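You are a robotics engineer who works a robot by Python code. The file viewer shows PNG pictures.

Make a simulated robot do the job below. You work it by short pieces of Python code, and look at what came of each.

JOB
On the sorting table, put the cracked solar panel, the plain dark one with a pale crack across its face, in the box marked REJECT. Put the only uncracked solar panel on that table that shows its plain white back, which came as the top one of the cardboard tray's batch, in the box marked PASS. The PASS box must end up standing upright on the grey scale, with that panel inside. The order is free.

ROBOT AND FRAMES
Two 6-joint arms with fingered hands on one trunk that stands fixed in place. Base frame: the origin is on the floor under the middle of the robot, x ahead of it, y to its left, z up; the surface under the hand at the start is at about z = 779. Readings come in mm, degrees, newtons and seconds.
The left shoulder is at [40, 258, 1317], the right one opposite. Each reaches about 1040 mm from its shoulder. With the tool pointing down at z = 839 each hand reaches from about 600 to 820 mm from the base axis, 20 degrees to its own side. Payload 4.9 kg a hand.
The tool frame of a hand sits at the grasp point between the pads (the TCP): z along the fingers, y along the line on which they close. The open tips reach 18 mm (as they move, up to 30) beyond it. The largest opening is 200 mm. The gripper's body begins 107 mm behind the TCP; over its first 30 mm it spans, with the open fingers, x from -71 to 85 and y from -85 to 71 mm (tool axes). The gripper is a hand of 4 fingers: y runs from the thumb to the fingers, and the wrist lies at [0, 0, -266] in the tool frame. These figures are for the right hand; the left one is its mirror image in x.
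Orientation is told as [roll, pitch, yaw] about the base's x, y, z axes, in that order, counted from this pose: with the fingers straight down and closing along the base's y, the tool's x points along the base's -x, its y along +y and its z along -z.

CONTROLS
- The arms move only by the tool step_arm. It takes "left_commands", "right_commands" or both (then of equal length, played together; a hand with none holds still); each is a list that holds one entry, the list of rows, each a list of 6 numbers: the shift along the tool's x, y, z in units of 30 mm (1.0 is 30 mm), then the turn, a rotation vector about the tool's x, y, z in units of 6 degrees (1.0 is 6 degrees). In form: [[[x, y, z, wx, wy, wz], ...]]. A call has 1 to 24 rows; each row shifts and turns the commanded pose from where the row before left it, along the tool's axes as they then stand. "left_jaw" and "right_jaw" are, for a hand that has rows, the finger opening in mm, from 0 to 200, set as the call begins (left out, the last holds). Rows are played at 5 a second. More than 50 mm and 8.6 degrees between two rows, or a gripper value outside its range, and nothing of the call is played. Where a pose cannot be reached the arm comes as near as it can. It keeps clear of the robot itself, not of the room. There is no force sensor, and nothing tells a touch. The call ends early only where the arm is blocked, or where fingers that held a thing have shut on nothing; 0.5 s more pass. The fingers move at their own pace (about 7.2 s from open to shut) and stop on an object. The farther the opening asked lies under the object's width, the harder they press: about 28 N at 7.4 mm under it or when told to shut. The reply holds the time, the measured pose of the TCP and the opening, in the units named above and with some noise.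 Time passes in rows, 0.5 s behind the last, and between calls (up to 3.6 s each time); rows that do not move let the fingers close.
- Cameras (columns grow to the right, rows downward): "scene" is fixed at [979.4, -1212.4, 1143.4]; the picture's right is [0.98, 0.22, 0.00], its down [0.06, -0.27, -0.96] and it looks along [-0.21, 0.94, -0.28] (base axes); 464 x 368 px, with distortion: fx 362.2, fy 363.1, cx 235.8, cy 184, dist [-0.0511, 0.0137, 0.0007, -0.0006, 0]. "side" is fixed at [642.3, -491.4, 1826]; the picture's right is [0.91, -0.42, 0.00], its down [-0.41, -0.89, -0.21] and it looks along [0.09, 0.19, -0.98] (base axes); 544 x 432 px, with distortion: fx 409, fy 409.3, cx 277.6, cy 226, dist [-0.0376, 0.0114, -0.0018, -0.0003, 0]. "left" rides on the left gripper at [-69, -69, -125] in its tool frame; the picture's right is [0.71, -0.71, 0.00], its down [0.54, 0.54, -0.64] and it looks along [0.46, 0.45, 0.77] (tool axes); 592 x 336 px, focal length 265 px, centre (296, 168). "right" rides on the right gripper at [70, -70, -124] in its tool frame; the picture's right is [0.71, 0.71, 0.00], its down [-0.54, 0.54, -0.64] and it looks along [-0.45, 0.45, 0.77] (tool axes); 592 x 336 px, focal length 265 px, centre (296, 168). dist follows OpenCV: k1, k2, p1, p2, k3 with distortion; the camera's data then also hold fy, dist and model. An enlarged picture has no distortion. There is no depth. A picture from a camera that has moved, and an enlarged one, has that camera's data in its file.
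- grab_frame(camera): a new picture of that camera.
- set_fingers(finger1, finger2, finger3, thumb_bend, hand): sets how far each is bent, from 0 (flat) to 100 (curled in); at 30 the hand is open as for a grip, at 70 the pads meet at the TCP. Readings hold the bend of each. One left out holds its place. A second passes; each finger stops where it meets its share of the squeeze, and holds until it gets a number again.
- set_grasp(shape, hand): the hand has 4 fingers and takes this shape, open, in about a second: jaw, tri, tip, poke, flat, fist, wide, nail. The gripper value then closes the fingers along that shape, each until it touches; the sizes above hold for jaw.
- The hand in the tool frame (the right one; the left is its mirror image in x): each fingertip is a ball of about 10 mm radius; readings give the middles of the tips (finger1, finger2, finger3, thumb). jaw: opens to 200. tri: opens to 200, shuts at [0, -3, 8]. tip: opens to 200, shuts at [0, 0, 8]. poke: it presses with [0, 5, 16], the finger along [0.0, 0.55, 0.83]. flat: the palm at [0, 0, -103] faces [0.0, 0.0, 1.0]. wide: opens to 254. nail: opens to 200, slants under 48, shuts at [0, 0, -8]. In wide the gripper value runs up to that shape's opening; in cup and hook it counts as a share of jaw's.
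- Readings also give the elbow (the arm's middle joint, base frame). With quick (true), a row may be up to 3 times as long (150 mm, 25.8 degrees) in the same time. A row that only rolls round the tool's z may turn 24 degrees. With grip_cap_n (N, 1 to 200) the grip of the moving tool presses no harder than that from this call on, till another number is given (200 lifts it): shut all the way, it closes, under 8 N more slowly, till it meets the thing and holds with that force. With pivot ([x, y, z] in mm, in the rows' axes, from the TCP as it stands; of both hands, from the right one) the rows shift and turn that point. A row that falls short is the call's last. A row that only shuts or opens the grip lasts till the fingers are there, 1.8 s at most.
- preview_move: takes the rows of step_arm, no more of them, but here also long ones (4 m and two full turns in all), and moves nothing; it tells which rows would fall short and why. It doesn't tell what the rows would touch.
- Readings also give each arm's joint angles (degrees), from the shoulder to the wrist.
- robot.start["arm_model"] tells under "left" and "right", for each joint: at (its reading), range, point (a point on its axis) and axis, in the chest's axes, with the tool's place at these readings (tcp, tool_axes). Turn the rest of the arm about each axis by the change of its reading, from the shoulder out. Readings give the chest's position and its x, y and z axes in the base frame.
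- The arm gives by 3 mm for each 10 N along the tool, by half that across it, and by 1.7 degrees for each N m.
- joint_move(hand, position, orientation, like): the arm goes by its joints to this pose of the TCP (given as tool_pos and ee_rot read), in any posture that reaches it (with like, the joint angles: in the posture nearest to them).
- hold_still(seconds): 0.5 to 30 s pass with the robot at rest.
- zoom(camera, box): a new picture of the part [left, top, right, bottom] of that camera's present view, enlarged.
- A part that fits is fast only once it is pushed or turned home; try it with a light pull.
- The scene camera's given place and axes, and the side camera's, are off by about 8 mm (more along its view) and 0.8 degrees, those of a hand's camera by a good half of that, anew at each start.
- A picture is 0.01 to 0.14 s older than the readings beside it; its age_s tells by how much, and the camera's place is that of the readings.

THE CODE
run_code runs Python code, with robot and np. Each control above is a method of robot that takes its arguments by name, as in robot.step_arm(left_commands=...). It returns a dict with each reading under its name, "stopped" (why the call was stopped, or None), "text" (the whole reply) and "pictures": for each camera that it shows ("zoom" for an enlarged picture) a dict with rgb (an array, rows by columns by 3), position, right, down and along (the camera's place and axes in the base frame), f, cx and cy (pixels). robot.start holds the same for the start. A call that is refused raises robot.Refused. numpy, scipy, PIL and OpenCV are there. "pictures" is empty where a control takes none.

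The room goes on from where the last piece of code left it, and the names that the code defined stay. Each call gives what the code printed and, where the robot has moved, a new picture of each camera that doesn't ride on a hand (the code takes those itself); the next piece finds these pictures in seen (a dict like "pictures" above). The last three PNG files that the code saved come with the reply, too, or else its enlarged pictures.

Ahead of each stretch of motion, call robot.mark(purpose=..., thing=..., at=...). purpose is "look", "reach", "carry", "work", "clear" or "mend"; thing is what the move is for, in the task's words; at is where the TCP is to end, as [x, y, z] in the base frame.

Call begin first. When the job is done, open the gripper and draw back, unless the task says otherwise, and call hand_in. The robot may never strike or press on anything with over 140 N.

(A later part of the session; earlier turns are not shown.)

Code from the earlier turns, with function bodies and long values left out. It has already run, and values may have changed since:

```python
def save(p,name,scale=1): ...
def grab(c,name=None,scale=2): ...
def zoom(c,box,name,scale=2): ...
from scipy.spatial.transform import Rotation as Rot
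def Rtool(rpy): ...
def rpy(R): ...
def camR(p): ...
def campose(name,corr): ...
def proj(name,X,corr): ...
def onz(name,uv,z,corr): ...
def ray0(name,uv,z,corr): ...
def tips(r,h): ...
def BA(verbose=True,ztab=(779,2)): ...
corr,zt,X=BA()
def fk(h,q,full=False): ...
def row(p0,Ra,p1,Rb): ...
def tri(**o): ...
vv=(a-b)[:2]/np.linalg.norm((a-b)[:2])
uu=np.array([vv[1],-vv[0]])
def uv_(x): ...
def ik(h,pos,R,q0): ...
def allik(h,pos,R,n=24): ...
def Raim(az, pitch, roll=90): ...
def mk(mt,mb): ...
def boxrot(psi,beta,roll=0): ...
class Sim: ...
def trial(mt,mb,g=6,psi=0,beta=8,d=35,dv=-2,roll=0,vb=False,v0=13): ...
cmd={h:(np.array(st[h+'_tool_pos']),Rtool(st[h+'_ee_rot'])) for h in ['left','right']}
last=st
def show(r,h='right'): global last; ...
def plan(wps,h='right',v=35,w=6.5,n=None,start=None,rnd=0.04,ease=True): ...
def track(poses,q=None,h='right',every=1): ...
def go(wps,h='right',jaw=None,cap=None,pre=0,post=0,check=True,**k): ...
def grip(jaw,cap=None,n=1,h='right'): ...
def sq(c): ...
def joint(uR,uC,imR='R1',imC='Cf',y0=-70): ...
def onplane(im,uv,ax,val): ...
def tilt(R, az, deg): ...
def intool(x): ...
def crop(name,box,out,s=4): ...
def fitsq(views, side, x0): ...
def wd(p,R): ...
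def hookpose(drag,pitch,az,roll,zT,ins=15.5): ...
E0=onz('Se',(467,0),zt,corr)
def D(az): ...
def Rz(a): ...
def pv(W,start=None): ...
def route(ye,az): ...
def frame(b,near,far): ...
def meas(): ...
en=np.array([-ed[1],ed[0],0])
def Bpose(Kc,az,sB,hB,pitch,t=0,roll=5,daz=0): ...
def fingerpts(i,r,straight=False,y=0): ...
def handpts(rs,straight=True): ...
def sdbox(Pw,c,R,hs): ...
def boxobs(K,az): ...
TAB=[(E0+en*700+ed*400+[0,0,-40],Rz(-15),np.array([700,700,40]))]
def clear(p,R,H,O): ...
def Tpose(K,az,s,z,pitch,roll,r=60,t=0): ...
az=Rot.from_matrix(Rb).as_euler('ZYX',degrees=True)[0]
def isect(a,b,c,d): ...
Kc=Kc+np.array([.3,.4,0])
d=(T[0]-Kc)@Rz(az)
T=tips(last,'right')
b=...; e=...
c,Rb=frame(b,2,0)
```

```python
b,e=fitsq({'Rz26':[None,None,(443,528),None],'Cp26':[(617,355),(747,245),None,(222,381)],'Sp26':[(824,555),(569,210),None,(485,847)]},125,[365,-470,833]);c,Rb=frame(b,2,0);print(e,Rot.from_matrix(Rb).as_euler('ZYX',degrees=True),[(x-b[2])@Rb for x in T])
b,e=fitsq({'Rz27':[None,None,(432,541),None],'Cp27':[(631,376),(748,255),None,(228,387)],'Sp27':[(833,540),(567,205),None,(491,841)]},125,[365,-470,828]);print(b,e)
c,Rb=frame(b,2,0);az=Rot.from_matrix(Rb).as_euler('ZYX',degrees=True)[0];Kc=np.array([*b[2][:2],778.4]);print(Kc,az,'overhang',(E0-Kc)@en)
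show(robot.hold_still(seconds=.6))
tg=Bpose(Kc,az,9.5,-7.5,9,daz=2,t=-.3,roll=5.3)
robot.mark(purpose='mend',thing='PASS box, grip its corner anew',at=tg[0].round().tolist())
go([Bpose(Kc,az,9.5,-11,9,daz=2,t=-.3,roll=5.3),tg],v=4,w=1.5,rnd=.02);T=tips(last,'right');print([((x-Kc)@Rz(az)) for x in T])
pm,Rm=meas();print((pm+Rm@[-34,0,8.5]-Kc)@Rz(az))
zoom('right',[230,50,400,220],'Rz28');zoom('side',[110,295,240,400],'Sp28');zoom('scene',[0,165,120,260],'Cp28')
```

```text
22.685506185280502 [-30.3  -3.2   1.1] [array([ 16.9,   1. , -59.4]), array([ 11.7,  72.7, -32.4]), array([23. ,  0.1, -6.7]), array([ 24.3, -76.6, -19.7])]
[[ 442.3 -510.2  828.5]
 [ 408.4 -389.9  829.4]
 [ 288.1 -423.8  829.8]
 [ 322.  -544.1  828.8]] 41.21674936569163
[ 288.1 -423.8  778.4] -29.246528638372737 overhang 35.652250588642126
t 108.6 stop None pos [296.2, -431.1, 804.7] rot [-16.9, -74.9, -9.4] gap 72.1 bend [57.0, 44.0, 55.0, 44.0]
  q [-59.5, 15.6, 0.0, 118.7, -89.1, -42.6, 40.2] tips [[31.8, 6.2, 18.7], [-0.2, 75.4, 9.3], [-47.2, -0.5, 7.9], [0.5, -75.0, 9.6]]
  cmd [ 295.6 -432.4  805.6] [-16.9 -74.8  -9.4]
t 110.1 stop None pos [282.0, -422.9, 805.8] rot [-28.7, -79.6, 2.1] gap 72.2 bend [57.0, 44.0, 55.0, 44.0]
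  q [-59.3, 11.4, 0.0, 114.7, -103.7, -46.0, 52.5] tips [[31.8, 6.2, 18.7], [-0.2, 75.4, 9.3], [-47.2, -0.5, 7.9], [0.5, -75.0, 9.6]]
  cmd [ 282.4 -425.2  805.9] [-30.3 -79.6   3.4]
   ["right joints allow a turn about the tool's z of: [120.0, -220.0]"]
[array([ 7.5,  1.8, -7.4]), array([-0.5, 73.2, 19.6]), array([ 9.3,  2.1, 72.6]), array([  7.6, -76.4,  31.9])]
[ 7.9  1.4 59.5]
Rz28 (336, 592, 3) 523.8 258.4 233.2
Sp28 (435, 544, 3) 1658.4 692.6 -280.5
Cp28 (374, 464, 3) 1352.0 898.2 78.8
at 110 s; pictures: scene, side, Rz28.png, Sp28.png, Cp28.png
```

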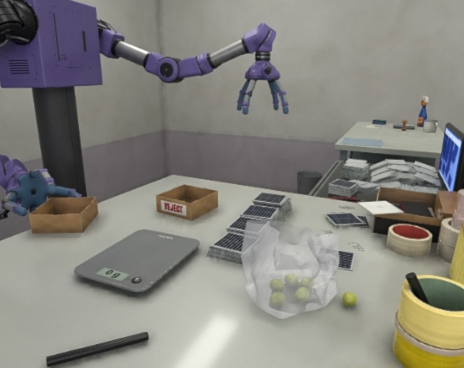

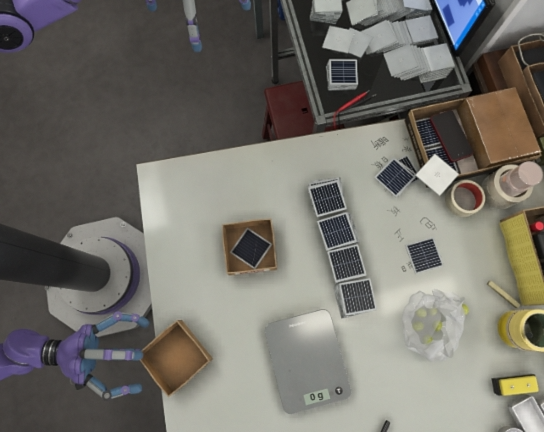

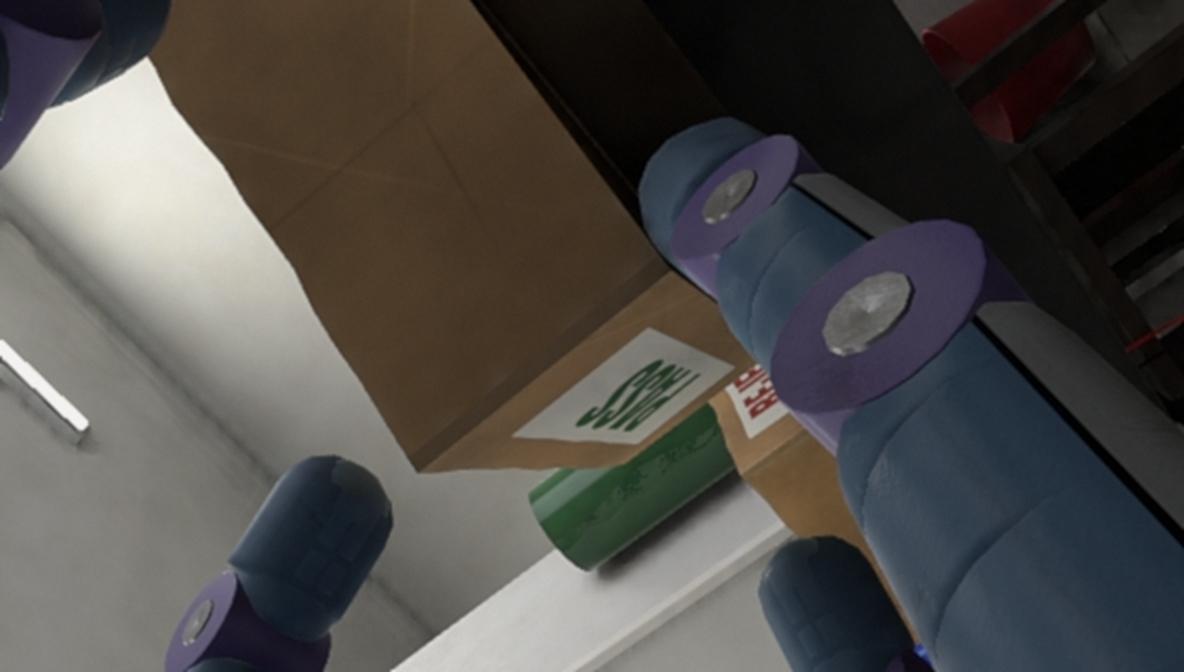

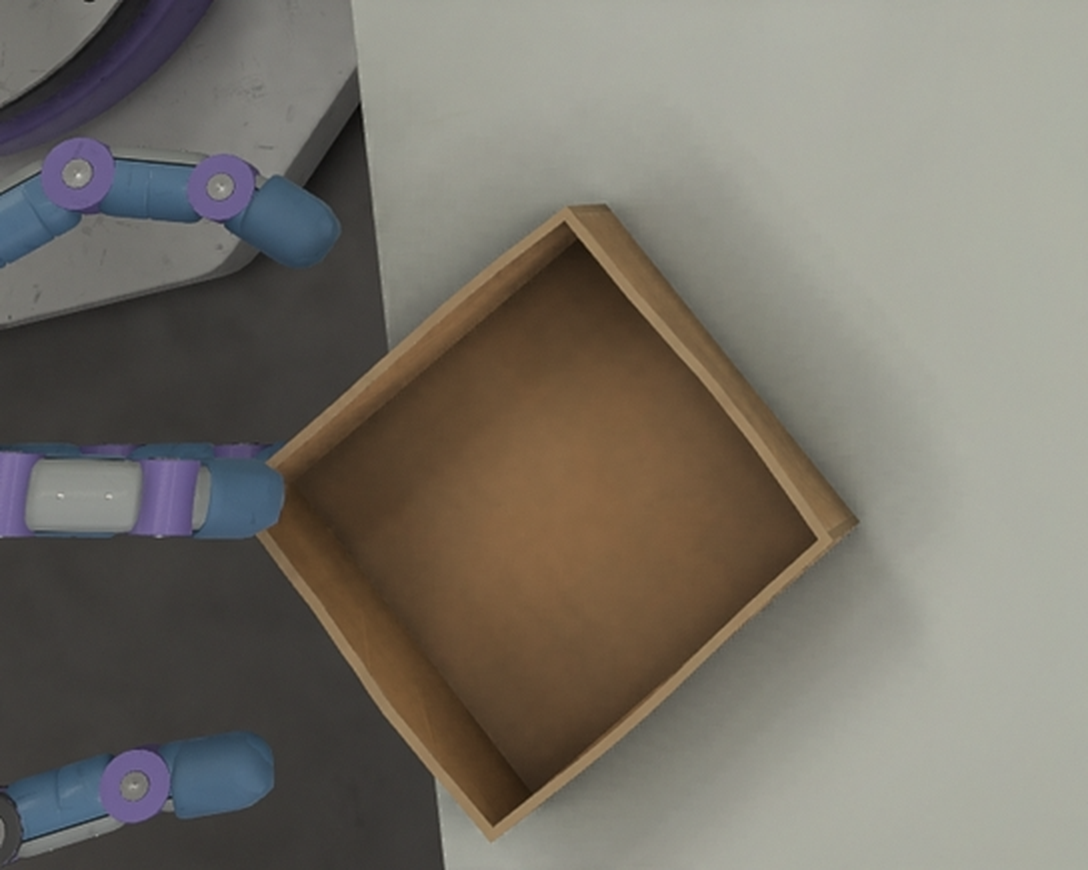

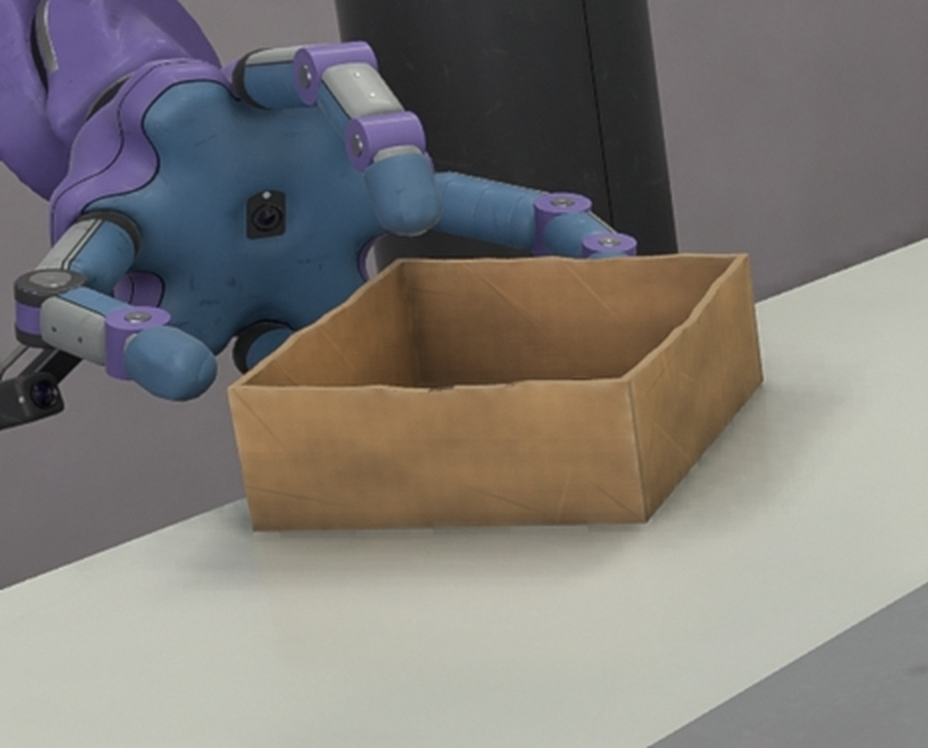

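```python
p,R=cmd['right'];go([(p+2.2*D(az)-1.0*D(az+90),R)],n=1,post=1);T=tips(last,'right');print([((x-Kc)@Rz(az)) for x in T])
show(robot.set_fingers(finger3=65,hand='right'));show(robot.hold_still(seconds=1.5))
T=tips(last,'right');print([((x-Kc)@Rz(az)) for x in T])
zoom('right',[230,50,400,220],'Rz29');zoom('side',[110,295,240,400],'Sp29');zoom('scene',[0,165,120,260],'Cp29')
```

```text
t 110.6 stop None pos [283.2, -426.3, 806.5] rot [-28.9, -79.7, 2.3] gap 72.2 bend [57.0, 44.0, 55.0, 44.0]
  q [-59.2, 11.9, 0.0, 114.9, -102.9, -46.1, 52.2] tips [[32.4, 5.3, 18.4], [-0.2, 75.4, 9.3], [-47.2, -0.5, 7.9], [0.5, -75.0, 9.6]]
  cmd [ 283.9 -427.1  805.9] [-30.3 -79.6   3.4]
   ["right joints allow a turn about the tool's z of: [120.0, -220.0]"]
[array([ 9.9, -1.6, -7.1]), array([ 2.2, 70.9, 20.3]), array([12. , -0.3, 73.3]), array([ 10.3, -78.8,  32.6])]
t 111.9 stop None pos [283.1, -426.2, 806.6] rot [-28.9, -79.6, 2.2] gap 72.2 bend [57.0, 44.0, 59.0, 44.0]
  q [-59.2, 11.8, 0.0, 114.9, -102.9, -46.1, 52.2] tips [[32.4, 5.3, 18.4], [-0.2, 75.4, 9.3], [-35.2, -0.5, 10.9], [0.5, -75.0, 9.6]]
  cmd [ 283.9 -427.1  805.9] [-30.3 -79.6   3.4]
t 113.5 stop None pos [283.1, -426.2, 806.6] rot [-28.8, -79.5, 2.1] gap 73.0 bend [56.0, 44.0, 62.0, 44.0]
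  q [-59.2, 11.8, 0.0, 114.9, -102.9, -46.1, 52.1] tips [[34.0, 4.9, 19.2], [-0.2, 75.4, 9.3], [-28.6, 0.4, 9.5], [0.5, -75.0, 9.6]]
  cmd [ 283.9 -427.1  805.9] [-30.3 -79.6   3.4]
[array([10.2, -2.1, -8.7]), array([ 2.1, 70.9, 20.3]), array([10.6, -1. , 54.8]), array([ 10.1, -78.8,  32.8])]
Rz29 (336, 592, 3) 523.8 258.4 233.2
Sp29 (435, 544, 3) 1658.4 692.6 -280.5
Cp29 (374, 464, 3) 1352.0 898.2 78.8
at 113 s; pictures: scene, side, Rz29.png, Sp29.png, Cp29.png
```

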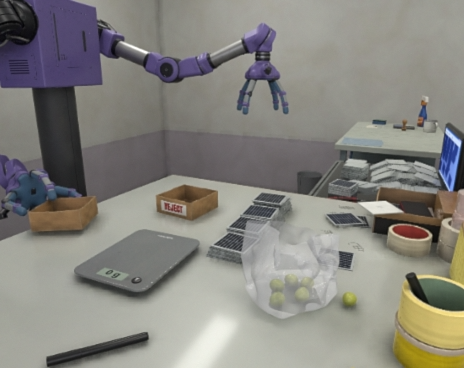

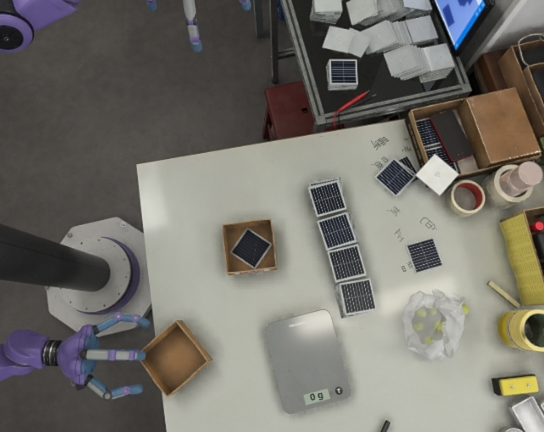

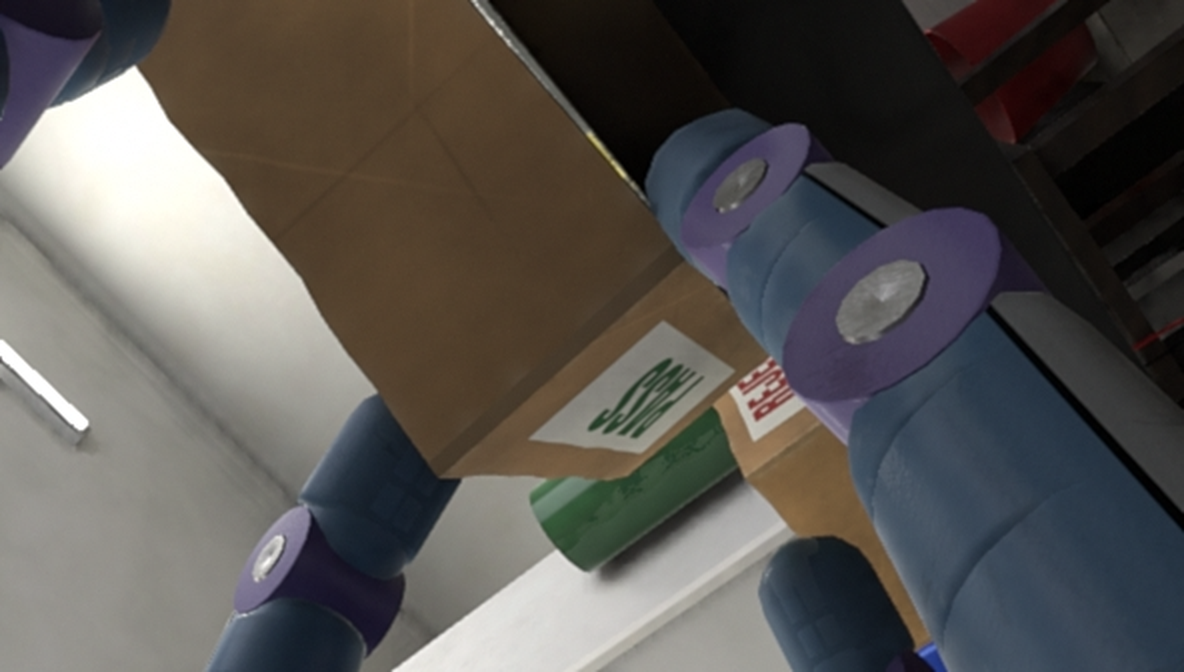

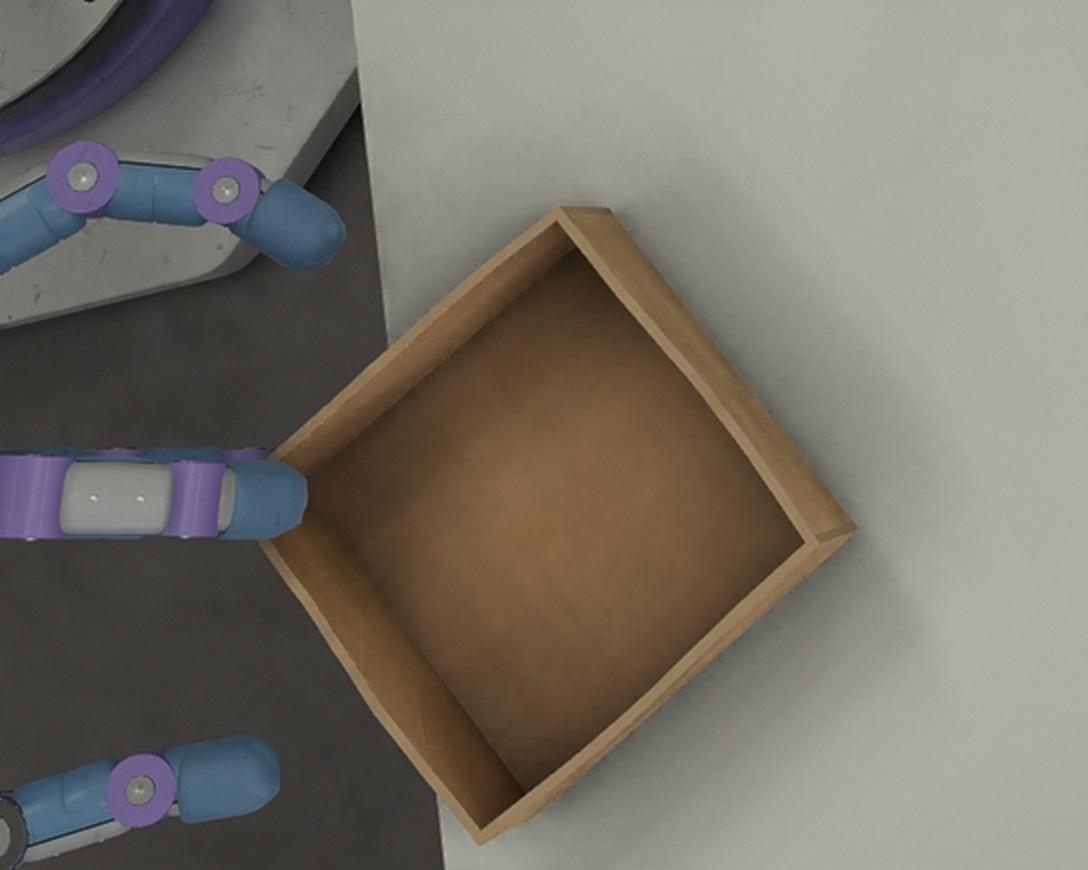

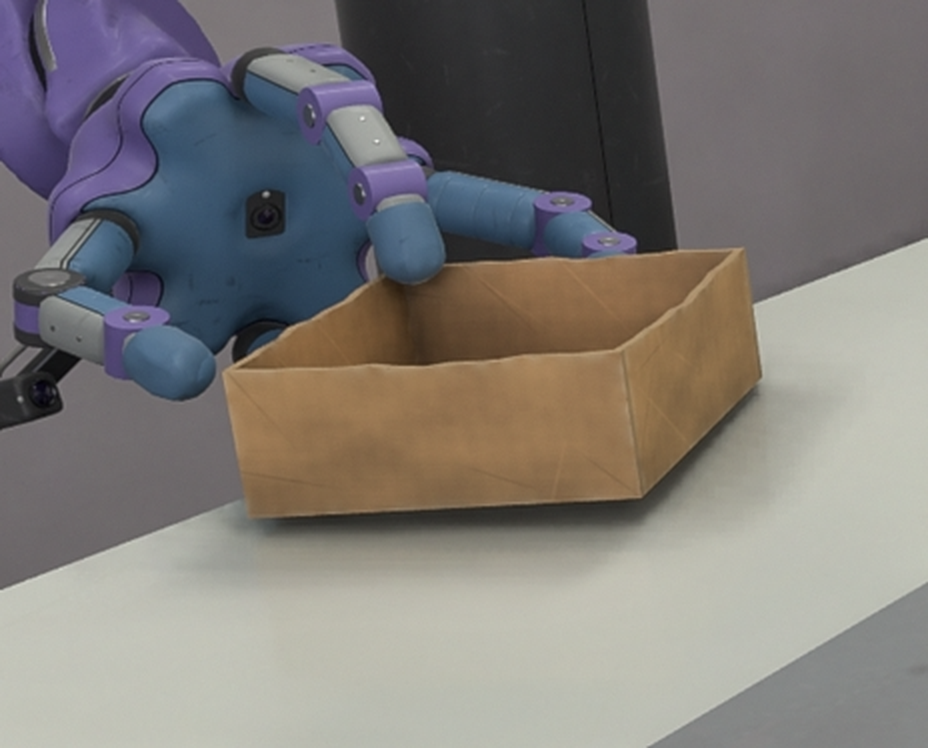

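```python
def rep(views):
    global b,c,Rb
    b,e=fitsq(views,125,np.array(last['right_tool_pos'])+Rtool(last['right_ee_rot'])@[-40,0,85]);c,Rb=frame(b,2,0);pm,Rm=meas()
    print(round(e,1),'far',b[0],'ypr',Rot.from_matrix(Rb).as_euler('ZYX',degrees=True),'far in tool',Rm.T@(b[0]-pm),[(x-b[2])@Rb for x in tips(last,'right')])
rep({'Rz29':[None,None,(440,479),None],'Cp29':[(621,349),(744,248),None,(223,372)],'Sp29':[(817,543),(559,207),None,(481,845)]})
show(robot.hold_still(seconds=4))
zoom('right',[230,50,400,220],'Rz30');zoom('side',[110,295,240,400],'Sp30');zoom('scene',[0,165,120,260],'Cp30')
```

```text
30.2 far [ 440.4 -509.5  837.4] ypr [-29.   -3.   -0.6] far in tool [-58.4  -7.7 170.8] [array([  8.9,  -0.6, -59.1]), array([  2.6,  72.1, -29. ]), array([12.6, -0.1,  4.3]), array([ 10.6, -77.7, -18.4])]
t 117.5 stop None pos [283.1, -426.2, 806.6] rot [-28.8, -79.5, 2.1] gap 72.9 bend [56.0, 44.0, 62.0, 44.0]
  q [-59.2, 11.8, 0.0, 114.9, -102.9, -46.1, 52.1] tips [[34.0, 4.9, 19.2], [-0.2, 75.4, 9.3], [-28.6, 0.4, 9.5], [0.5, -75.0, 9.6]]
  cmd [ 283.9 -427.1  805.9] [-30.3 -79.6   3.4]
Rz30 (336, 592, 3) 523.8 258.4 233.2
Sp30 (435, 544, 3) 1658.4 692.6 -280.5
Cp30 (374, 464, 3) 1352.0 898.2 78.8
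at 117 s; pictures: scene, side, Rz30.png, Sp30.png, Cp30.png
```

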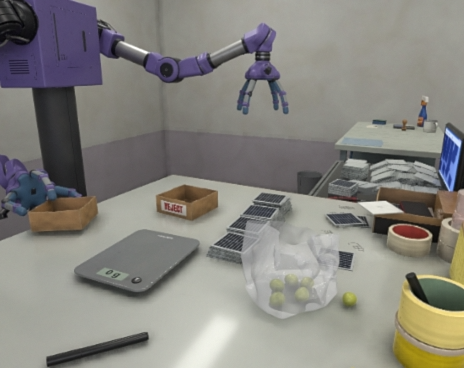

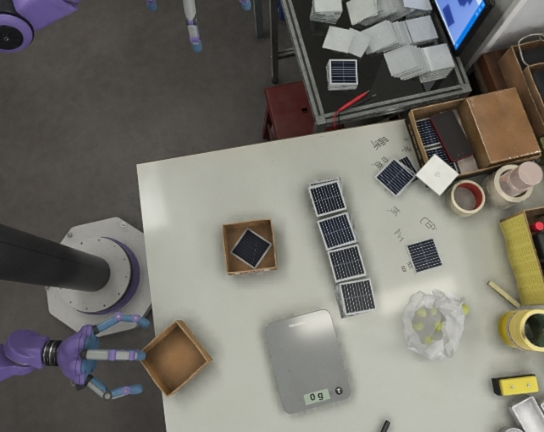

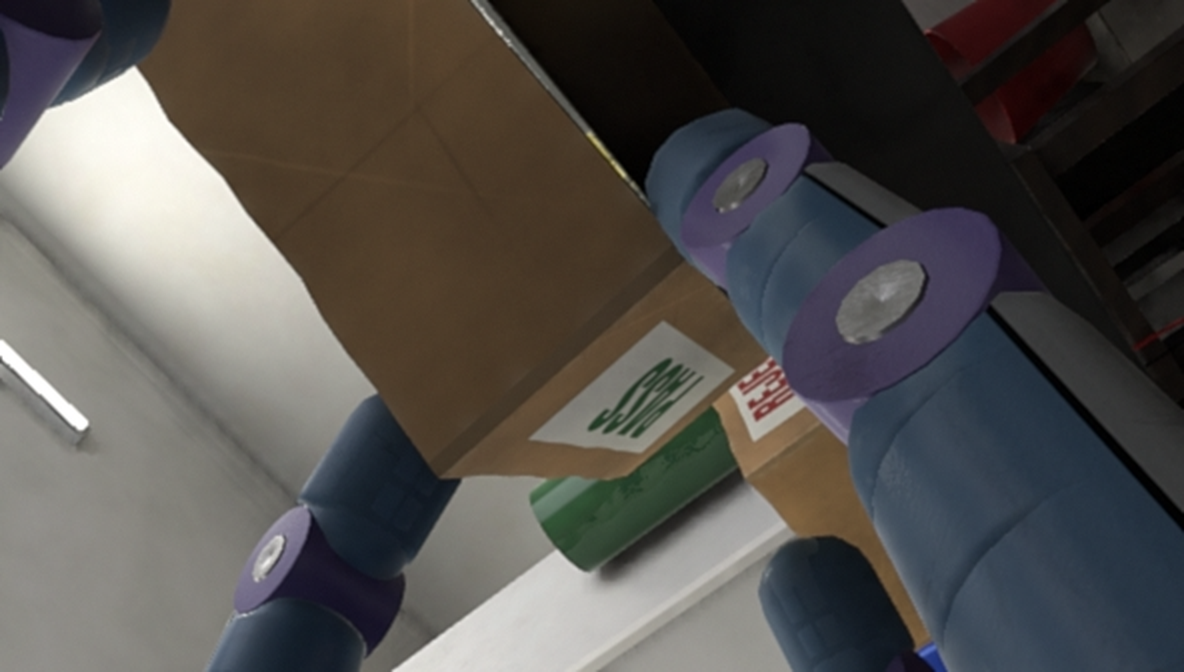

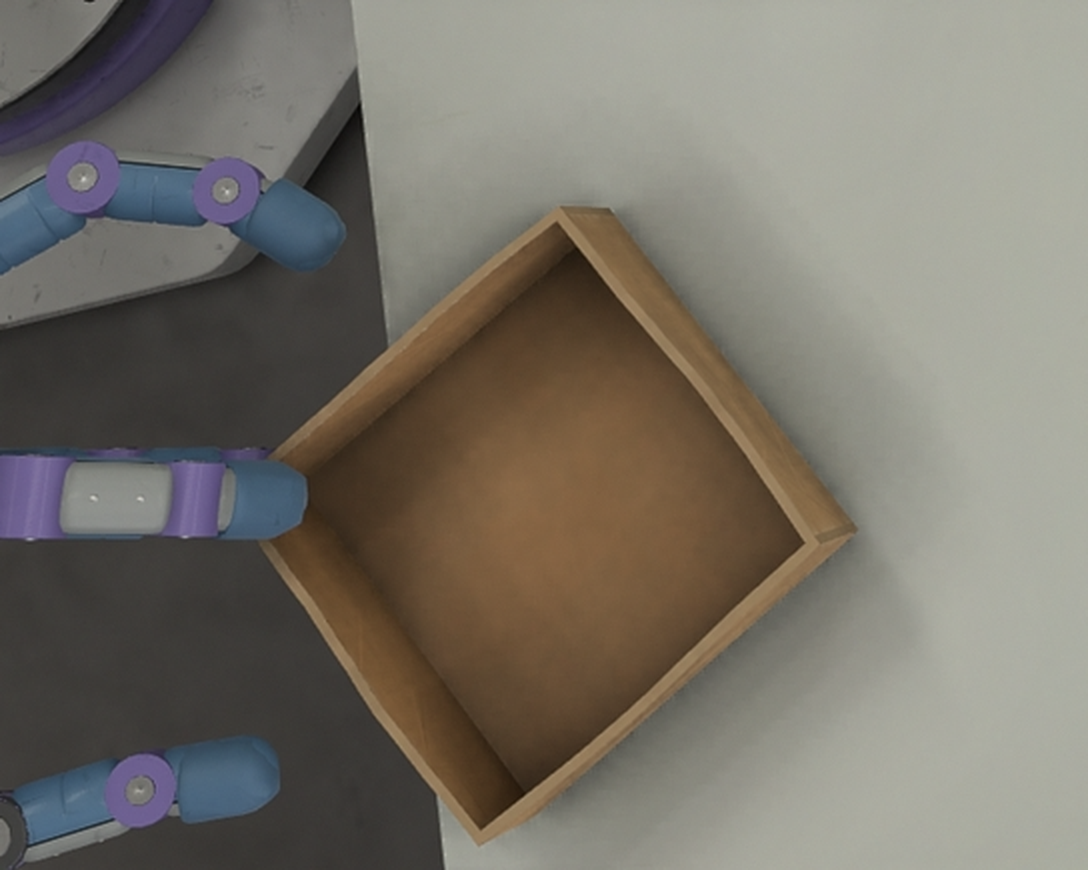

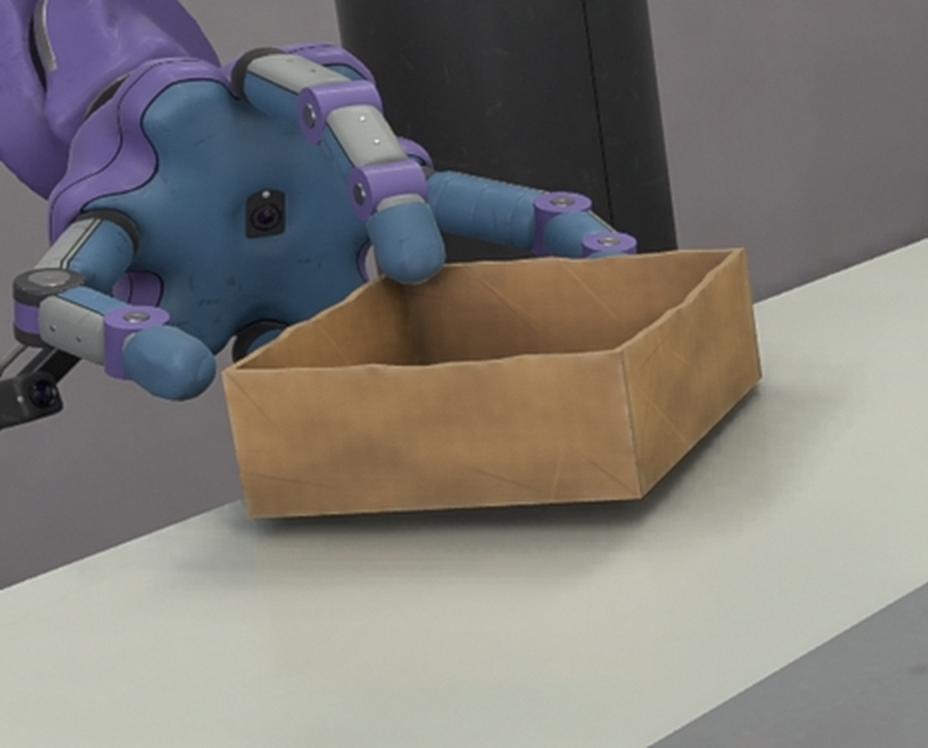

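```python
pm,Rm=meas();Ft=Rm.T@(b[0]-pm);Rbt=Rm.T@Rb
T0=X['T_tray'][:2];aU=np.degrees(np.arctan2(uu[1],uu[0]));print(T0,aU)
OB=dict(q=[dict(Sq=(146,427),Cq=(143,291),Rq=(931,105)),dict(Sq=(383,192),Cq=(470,277),Rq=(917,268)),dict(Sq=(644,425),Cq=(629,408),Rq=(603,269)),dict(Sq=(411,664),Cq=(276,427),Rq=(597,104))],
 s1=[dict(St=(265,165),Ct=(503,121),Rt=(1083,518)),dict(St=(570,90),Ct=(803,158),Rt=(953,615)),dict(St=(664,380),Ct=(720,263),Rt=(775,556)),dict(St=(356,462),Ct=(391,217),Rt=(908,445))],
 s2=[dict(St=(356,510),Ct=(374,266),Rt=(878,410)),dict(St=(660,417),Ct=(701,307),Rt=(757,526)),dict(St=(768,715),Ct=(609,430),Rt=(562,466)),dict(St=(459,809),Ct=(256,383),Rt=(669,342))])
OBS={}
for k,l in OB.items():
    cc=[tri(**o)[0] for o in l];ce,yw=sq(cc);print(k,ce,yw);OBS[k]=(np.array([ce[0],ce[1],ce[2]-30]),Rz(yw),np.array([41,41,30]))
OBS['s3']=(np.array([843.5,-438,780]),Rz(-12),np.array([42,41,30]));OBS['s4']=(np.array([830,-524,773.5]),Rz(-16),np.array([48,41,30]))
OBS['rej']=(np.array([641,-297,803.4]),Rz(-18),np.array([63,63,25]));OBS['scale']=(np.array([651,-609,786]),Rz(-11),np.array([85,110,10]));OBS['tab']=TAB[0]
H=handpts([34,75,28.6,75])
L=np.array([[0,0],[-88.4,88.4],[-176.8,0],[-88.4,-88.4]])
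def boxH(): return np.array([[*(Ft+Rbt@[*(L[1]*f+L[3]*g),-50]),0] for f in np.linspace(0,1,26) for g in np.linspace(0,1,26)])
H['box']=boxH()
def Fw(F,az,beta,roll=0):
    R=Rot.from_euler('ZYX',[az,beta,roll],degrees=True).as_matrix()@Rbt.T;return np.array(F,float)-R@Ft,R
def Fp(u,v,z,psi,beta,roll=0): return Fw([*(T0+u*uu+v*vv),z],aU+psi,beta,roll)
def clr(p,R,lim=10):
    return {o+'/'+k:v for o in OBS for k,v in clear(p,R,H,[OBS[o]]).items() if v<lim}
for psi in (6,9,12):
  for z,beta in [(831,13),(832,11.5),(851,9),(849,7.5)]:
    for u in (-2,-16):
        p,R=Fp(u,10,z,psi,beta);q,e=ik('right',p,R,[50,3,0,25,30,-12,-110]);print(psi,z,beta,u,round(wd(p,R),1),q.round(),round(e,1),clr(p,R))
```

```text
[1138.8 -347.4] -11.602860751734369
q [1072.9 -285.4  784.8] 20.017834920369303
s1 [ 872.4 -269.4  821.9] -9.971595914412886
s2 [ 857.5 -355.1  812.4] -7.868941238062208
6 831 13 -2 767.8 [ 50.   4.   0.  24.   7. -11. -93.] 0.0 {'q/box': 2.2, 's1/f1': -6.8, 's2/f1': 2.1, 'tab/box': 3.9}
6 831 13 -16 755.5 [ 44.   4.   0.  35.   6. -16. -89.] 0.0 {'q/box': 0.6, 's1/f1': -10.4, 's2/f1': -0.3, 'tab/box': 3.9}
6 832 11.5 -2 769.6 [ 50.   4.   0.  22.   7.  -7. -95.] 0.0 {'q/box': 2.4, 's1/f1': -9.3, 's2/f1': -2.8, 's2/cam': 3.0, 's3/cam': 4.4, 'tab/box': 4.6}
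6 832 11.5 -16 757.3 [ 44.   4.   0.  33.   5. -13. -90.] 0.0 {'q/box': 1.0, 's1/f1': -12.1, 's2/f1': -4.6, 's2/cam': 9.6, 'tab/box': 4.6}
6 851 9 -2 765.1 [ 48.   4.   0.  27.   6.  -7. -94.] 0.0 {'s1/f1': -3.3, 's2/f1': 5.9, 's2/cam': 7.4, 's3/cam': 9.0}
6 851 9 -16 752.9 [ 42.   4.   0.  36.   4. -11. -89.] 0.0 {'s1/f1': -5.7, 's2/f1': 4.3}
6 849 7.5 -2 769.2 [  49.    4.    0.   22.   15.   -1. -106.] 0.0 {'s1/f1': -8.6, 's1/palm': 5.4, 's2/f1': -1.7, 's2/cam': -2.6, 's3/cam': -1.4}
6 849 7.5 -16 757.1 [ 43.   4.   0.  34.   2.  -7. -90.] 0.0 {'s1/f1': -11.1, 's1/palm': 8.0, 's2/f1': -2.8, 's2/cam': 5.1, 's3/cam': 5.7}
9 831 13 -2 768.8 [  51.    6.    0.   23.   34.  -11. -120.] 0.0 {'q/box': 2.2, 's1/f1': 3.5, 's2/f1': 2.3, 'tab/box': 3.9}
9 831 13 -16 756.4 [  44.    6.    0.   34.   24.  -17. -107.] 0.0 {'q/box': 0.6, 's1/f1': -0.5, 's2/f1': -0.7, 'tab/box': 3.9}
9 832 11.5 -2 770.5 [  51.    5.    0.   20.   47.   -8. -135.] 0.0 {'q/box': 2.4, 's1/f1': 2.9, 's2/f1': -2.5, 's3/cam': 3.8, 'tab/box': 4.6}
9 832 11.5 -16 758.3 [  44.    6.    0.   33.   28.  -13. -112.] 0.0 {'q/box': 1.2, 's1/f1': -0.6, 's2/f1': -5.3, 's3/cam': 6.8, 'tab/box': 4.6}
9 851 9 -2 766.0 [  48.    6.    0.   26.   45.   -8. -133.] 0.0 {'s1/f1': 5.0, 's2/f1': 6.1, 's3/cam': 8.5}
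9 851 9 -16 753.8 [  42.    6.    0.   36.   29.  -12. -114.] 0.0 {'s1/f1': 1.0, 's2/f1': 4.0}
9 849 7.5 -2 770.2 [  49.    5.    0.   22.   83.   -5. -172.] 0.6 {'s1/f1': 3.0, 's1/palm': 6.4, 's2/f1': -1.6, 's2/cam': 6.5, 's3/cam': -2.1}
9 849 7.5 -16 758.0 [  43.    5.    0.   33.   41.   -8. -128.] 0.0 {'s1/f1': -0.6, 's1/palm': 8.7, 's2/f1': -3.2, 's2/cam': 9.3, 's3/cam': 1.4}
12 831 13 -2 771.4 [  53.    7.    0.   19.   59.  -13. -145.] 0.0 {'q/box': 2.2, 's2/f1': 2.8, 'tab/box': 3.9}
12 831 13 -16 759.0 [  45.    7.    0.   32.   42.  -18. -124.] 0.0 {'q/box': 1.3, 's2/f1': -0.3, 'tab/box': 3.9}
12 832 11.5 -2 773.1 [  54.    7.    0.   14.   80.  -11. -168.] 0.0 {'q/box': 2.4, 's2/f1': -1.9, 's3/cam': 3.8, 'tab/box': 4.6}
12 832 11.5 -16 760.8 [  45.    7.    0.   31.   48.  -15. -132.] 0.0 {'q/box': 1.7, 's2/f1': -4.5, 's3/cam': 4.3, 'tab/box': 4.6}
12 851 9 -2 768.7 [  50.    7.    0.   23.   72.  -11. -159.] 0.0 {'s2/f1': 6.6, 's3/cam': 8.5}
12 851 9 -16 756.4 [  43.    7.    0.   34.   51.  -14. -135.] 0.0 {'s2/f1': 4.4, 's3/cam': 8.9}
12 849 7.5 -2 772.8 [  49.    7.    0.   22.   85.  -10. -172.] 3.8 {'s2/f1': -1.6, 's3/cam': -2.1}
12 849 7.5 -16 760.6 [  44.    7.    0.   31.   67.  -11. -153.] 0.0 {'s2/f1': -3.2, 's3/cam': -1.6}
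at 117 s; pictures: none, as the robot has not moved
```

```python
def trial(mt,mb,g=2.5,psi=10.5,bl=13.5,bh=10,z0=830.5,cs=(3,16),roll=0,dl=0,df=2,vt=11,vb=False):
    zh=839.8+(65+g)*np.tan(np.radians(bh))+1
    s=Sim(mt,mb,[-40,13+dl,z0,psi,bl,roll]);L=[s.go(u=-g)]
    for c_ in cs:
        st_=s.go(z=zh,beta=bh,roll=0)
        L.append(s.go(u=s.pose[0]-c_-st_[0]-1,v=s.pose[1]+vt-st_[1]));st_=s.go(z=z0,beta=bl,roll=roll);L.append(st_)
        L.append(s.go(u=-g,v=st_[1]+df))
    L.append(s.go(z=865,beta=8,roll=0))
    if vb:
        for l in L: print('  ',l)
    return L
trial(.8,.8,vb=True)
for kw in [dict(),dict(roll=-3),dict(roll=-6),dict(df=5),dict(df=5,roll=-3),dict(cs=(3,13,19),df=5,roll=-3),dict(cs=(18,),df=5,roll=-3),dict(z0=829,df=5),dict(z0=832,df=5,roll=-3),dict(vt=7,df=5,roll=-3),dict(vt=20,df=5,roll=-3)]:
    print(kw,[trial(mt,mb,**kw)[-1][[3,5,6,7]].round(1).tolist() for mt,mb in [(.5,.5),(1,1),(1,.7),(.7,1)]])
```

```text
[ 10.2  13.3 840.9 -12.3   0.   -8.3  -5.5 -13. ]
   [ -3.   11.9 851.1  -9.1  11.9 -10.2  -8.6  -0.7]
   [ -2.5  11.7 840.8  -9.9   3.3  -8.7  -6.8 -13.2]
   [ -2.4  11.8 840.8 -10.5   2.7   0.5   3.2 -10. ]
   [-16.9  11.  853.8  -9.7  13.4  -0.8   1.9  -1. ]
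   [-16.5  11.  840.3 -10.4   2.    0.3   3.1  -9.5]
   [-11.8  11.8 840.7  -7.    0.9   8.5   7.8  -7.8]
   [-12.4  11.8 867.5  -6.6   8.    7.7   6.8  -1.1]
{} [[-7.2, 7.4, 6.5, -1.1], [-6.0, 7.5, 6.5, -1.1], [-7.1, 7.7, 8.1, -1.1], [-6.5, 6.5, 5.8, -1.1]]
{'roll': -3} [[-0.9, 4.2, 2.5, -1.1], [-1.2, 5.2, 2.4, -1.1], [-0.7, 4.5, 4.3, -1.1], [-0.8, 5.4, 2.4, -1.1]]
{'roll': -6} [[16.6, -4.5, -23.7, 11.7], [8.5, 3.7, -3.2, 0.7], [10.3, 3.7, 1.4, -1.1], [7.5, 3.8, -3.4, 0.8]]
{'df': 5} [[-3.4, 4.1, 9.6, -1.1], [-4.2, 5.1, 8.9, -1.1], [-4.7, 5.1, 10.9, -1.1], [-3.5, 4.7, 6.9, -1.1]]
{'df': 5, 'roll': -3} [[-1.0, 1.8, 3.2, -1.1], [-1.0, 2.7, 3.0, -1.1], [-0.5, 2.1, 5.5, -1.1], [-0.9, 2.9, 2.9, -1.1]]
{'cs': (3, 13, 19), 'df': 5, 'roll': -3} [[5.3, 6.2, 3.2, -1.1], [4.7, 6.8, 3.3, -1.1], [5.9, 6.2, 8.0, -1.1], [5.0, 7.1, 3.2, -1.1]]
{'cs': (18,), 'df': 5, 'roll': -3} [[-3.2, 1.8, 3.1, -1.1], [-0.7, 2.8, 3.0, -1.1], [-3.3, 1.4, 4.9, -1.1], [-0.4, 3.1, 2.8, -1.1]]
{'z0': 829, 'df': 5} [[-3.7, 4.5, 9.7, -1.1], [-4.3, 5.2, 8.7, -1.1], [-5.1, 5.4, 11.0, -1.1], [-3.7, 4.8, 6.9, -1.1]]
{'z0': 832, 'df': 5, 'roll': -3} [[18.2, -8.4, -28.7, 14.1], [9.0, 1.7, -2.5, 0.3], [11.6, 2.1, 8.6, -1.1], [7.5, 1.3, -3.8, 0.9]]
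{'vt': 7, 'df': 5, 'roll': -3} [[0.9, 1.8, 3.5, -1.1], [1.0, 2.8, 3.4, -1.1], [1.7, 2.2, 5.3, -1.1], [0.4, 2.9, 3.2, -1.1]]
{'vt': 20, 'df': 5, 'roll': -3} [[4.8, 2.1, 3.9, -1.1], [-3.0, 2.8, 3.0, -1.1], [-3.4, 2.0, 7.3, -1.1], [-3.3, 2.8, 2.4, -1.1]]
at 117 s; pictures: none, as the robot has not moved
```

```python
for kw in [dict(roll=1.5),dict(roll=3,z0=829.5),dict(cs=(3,13,20)),dict(cs=(3,13,20),roll=1.5),dict(cs=(3,13,20),df=3),dict(cs=(5,19),g=1.5),dict(cs=(5,19),g=4),dict(cs=(3,16),z0=832),dict(cs=(3,16),z0=834),dict(cs=(3,16),vt=16),dict(cs=(3,16),vt=7),dict(cs=(16,),bl=15,z0=829.5,bh=11.5)]:
    print(kw,[trial(mt,mb,**kw)[-1][[0,3,5,6]].round(1).tolist() for mt,mb in [(.5,.5),(1,1),(1,.7),(.7,1)]])
F0=b[0].copy()
W=[Fw(F0+[22,-8,38],-28,-2),Fw([640,-470,905],-16,0),Fw([860,-400,905],-7,4),Fw([1030,-345,875],-2,10),Fp(-62,2,848,10.5,13.5)]
rows,poses=plan(W,v=20,w=2,rnd=.03);q=np.array(last['right_joint angles'])
for i,(p,R) in enumerate(poses):
    q,e=ik('right',p,R,q)
    if i%2==0 or i==len(poses)-1: print(i,p,q.round(),round(e,1),clr(p,R,25))
print(pv(W+[Fp(-2,13,831,10.5,13.5),Fp(-2,13,852,10.5,10)]))
```

```text
{'roll': 1.5} [[-15.1, -15.1, 10.3, 7.9], [-15.0, -15.7, 9.8, 8.2], [-14.8, -14.9, 9.9, 7.7], [-13.5, -17.2, 8.0, 8.3]]
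{'roll': 3, 'z0': 829.5} [[-15.1, -14.6, 10.1, 7.9], [-15.1, -14.6, 9.8, 8.6], [-15.5, -14.0, 10.4, 8.2], [-13.2, -16.1, 7.5, 8.5]]
{'cs': (3, 13, 20)} [[-15.4, -3.0, 10.7, 7.8], [-15.7, -3.0, 10.8, 8.0], [-16.7, -2.8, 10.2, 10.8], [-14.0, -4.8, 9.4, 7.1]]
{'cs': (3, 13, 20), 'roll': 1.5} [[-15.3, -15.5, 9.9, 8.7], [-15.2, -16.1, 9.7, 8.8], [-15.2, -15.5, 9.7, 8.7], [-14.2, -18.5, 7.9, 9.6]]
{'cs': (3, 13, 20), 'df': 3} [[-14.8, 0.8, 9.6, 8.2], [-15.2, -0.2, 10.0, 8.3], [-16.5, -0.4, 9.3, 11.6], [-13.6, -2.1, 8.8, 7.3]]
{'cs': (5, 19), 'g': 1.5} [[-12.5, -2.9, 8.8, 7.1], [-12.9, -3.7, 9.2, 7.2], [-14.1, -2.3, 8.6, 10.2], [-11.8, -5.4, 8.2, 6.6]]
{'cs': (5, 19), 'g': 4} [[-13.7, -5.7, 7.9, 6.2], [-13.6, -5.0, 7.6, 6.3], [-15.0, -5.3, 7.7, 8.6], [-12.0, -6.4, 6.1, 5.6]]
{'cs': (3, 16), 'z0': 832} [[-6.9, -2.9, 3.6, 3.0], [-6.1, -6.1, 2.8, 2.6], [-9.9, -1.4, 4.7, 6.7], [-5.7, -7.3, 2.4, 2.6]]
{'cs': (3, 16), 'z0': 834} [[10.1, -15.6, -13.0, -4.2], [9.0, -14.5, -11.7, -4.0], [7.3, -9.1, -9.5, -4.0], [10.5, -18.1, -13.8, -3.7]]
{'cs': (3, 16), 'vt': 16} [[-11.5, -7.9, 6.8, 6.5], [-11.9, -8.3, 7.3, 6.5], [-12.7, -8.7, 7.3, 8.0], [-10.7, -8.2, 6.5, 5.4]]
{'cs': (3, 16), 'vt': 7} [[-12.0, -4.0, 7.3, 6.7], [-12.1, -3.6, 7.4, 6.7], [-13.2, -3.7, 7.5, 8.4], [-11.2, -4.7, 6.5, 6.2]]
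{'cs': (16,), 'bl': 15, 'z0': 829.5, 'bh': 11.5} [[-10.2, -10.3, 5.6, 5.8], [-11.7, -11.7, 7.1, 6.3], [-9.6, -10.4, 5.0, 5.6], [-10.7, -13.4, 6.5, 5.5]]
0 [ 287.2 -428.7  812.9] [ -60.   13.    0.  116. -101.  -46.   51.] 0.0 {'tab/f1': 11.2, 'tab/box': 7.2}
2 [ 304.8 -434.1  839.8] [-61.  18.   0. 121. -91. -46.  44.] 0.0 {'tab/f1': 14.1}
4 [ 337.8 -433.9  855. ] [-59.  23.   0. 123. -82. -45.  37.] 0.0 {}
6 [ 376.2 -430.9  863.6] [-55.  27.   0. 124. -75. -43.  30.] 0.0 {}
8 [ 414.8 -427.8  872.1] [-50.  30.   0. 124. -67. -40.  23.] 0.0 {}
10 [ 453.4 -424.4  880.1] [-45.  32.   0. 123. -59. -37.  15.] 0.0 {}
12 [ 492.1 -418.6  884.8] [-39.  32.   0. 121. -51. -33.   4.] 0.0 {}
14 [ 530.9 -411.   887.3] [-32.  29.   0. 119. -41. -29. -10.] 0.0 {}
16 [ 569.7 -403.3  889.5] [-26.  26.   0. 116. -29. -27. -25.] 0.0 {}
18 [ 608.5 -395.6  891.8] [-19.  24.   0. 112. -16. -26. -40.] 0.0 {}
20 [ 647.4 -387.8  894. ] [-13.  21.   0. 108.  -5. -27. -54.] 0.0 {}
22 [ 686.1 -379.8  895. ] [ -6.  18.   0. 103.   4. -28. -65.] 0.0 {}
24 [ 724.6 -371.   893.1] [  0.  16.   0.  97.  11. -29. -74.] 0.0 {}
26 [ 763.2 -362.1  890.6] [  6.  13.   0.  91.  16. -30. -81.] 0.0 {}
28 [ 801.7 -353.1  888.1] [ 13.  11.   0.  83.  19. -31. -86.] 0.0 {}
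30 [ 840.1 -344.4  884.6] [ 20.  10.   0.  75.  22. -31. -91.] 0.0 {}
32 [ 877.7 -336.8  875.7] [ 27.   8.   0.  65.  24. -31. -96.] 0.0 {'s1/f1': 14.6, 's2/f1': 13.7}
34 [ 899.  -332.8  868.9] [ 32.   7.   0.  57.  25. -30. -98.] 0.0 {'q/box': 14.6, 's1/f1': 4.5, 's2/f1': 6.8}
every row is in reach
at 117 s; pictures: scene, side
```

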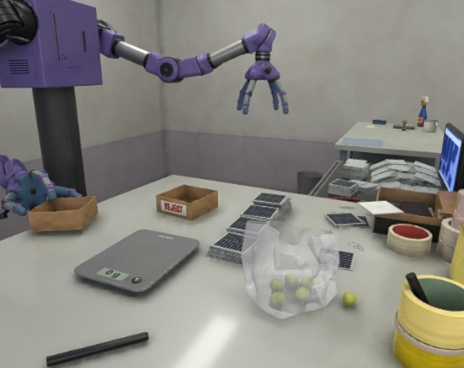

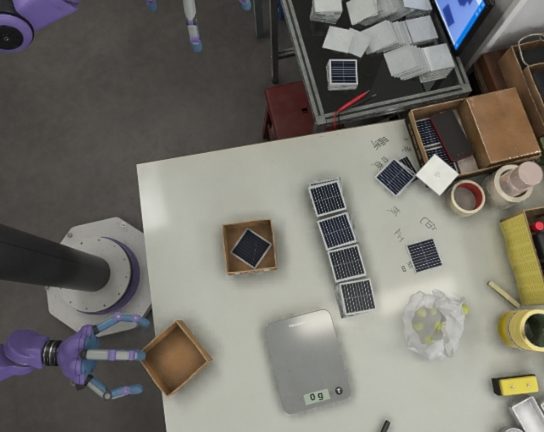

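```python
W=[Fw(F0+[14,-5,42],-28,-2),Fw([640,-470,920],-16,0),Fw([860,-400,920],-7,4),Fw([1035,-345,880],-2,11),Fp(-58,2,846,10.5,16,2.5)]
robot.mark(purpose='carry',thing='PASS box, held out under the white-backed solar panel',at=Fp(-2,13,830,10.5,13.5,2.5)[0].round().tolist())
go(W,v=18,w=2,rnd=.025)
zoom('side',[345,150,465,246],'S31');zoom('scene',[285,175,405,271],'C31');zoom('scene',[205,160,325,256],'Ch31')
```

```text
t 122.6 stop None pos [646.5, -387.7, 908.6] rot [-16.1, -74.2, 10.4] gap 72.6 bend [56.0, 44.0, 62.0, 44.0]
  q [-12.9, 21.9, 0.0, 109.6, -4.3, -28.3, -53.2] tips [[34.0, 4.9, 19.2], [-0.2, 75.4, 9.3], [-27.9, 0.8, 9.5], [0.5, -75.0, 9.6]]
  cmd [ 646.4 -388.   909. ] [-15.3 -73.9   9.5]
   ["right joints allow a turn about the tool's z of: [220.0, -120.0]"]
t 126.2 stop None pos [904.4, -331.4, 876.5] rot [-2.1, -62.0, 4.2] gap 72.6 bend [56.0, 44.0, 62.0, 44.0]
  q [33.9, 7.4, 0.0, 56.7, 25.5, -34.2, -94.3] tips [[34.0, 4.9, 19.2], [-0.2, 75.4, 9.3], [-27.9, 0.8, 9.5], [0.5, -75.0, 9.6]]
  cmd [ 904.  -332.7  874.6] [ -2.  -61.9   4. ]
   ["right joints allow a turn about the tool's z of: [260.0, -80.0]"]
S31 (435, 544, 3) 1830.7 -302.0 342.9
C31 (374, 464, 3) 1374.4 -187.1 37.4
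Ch31 (374, 464, 3) 1394.7 118.7 94.2
at 126 s; pictures: scene, side, S31.png, C31.png, Ch31.png
```

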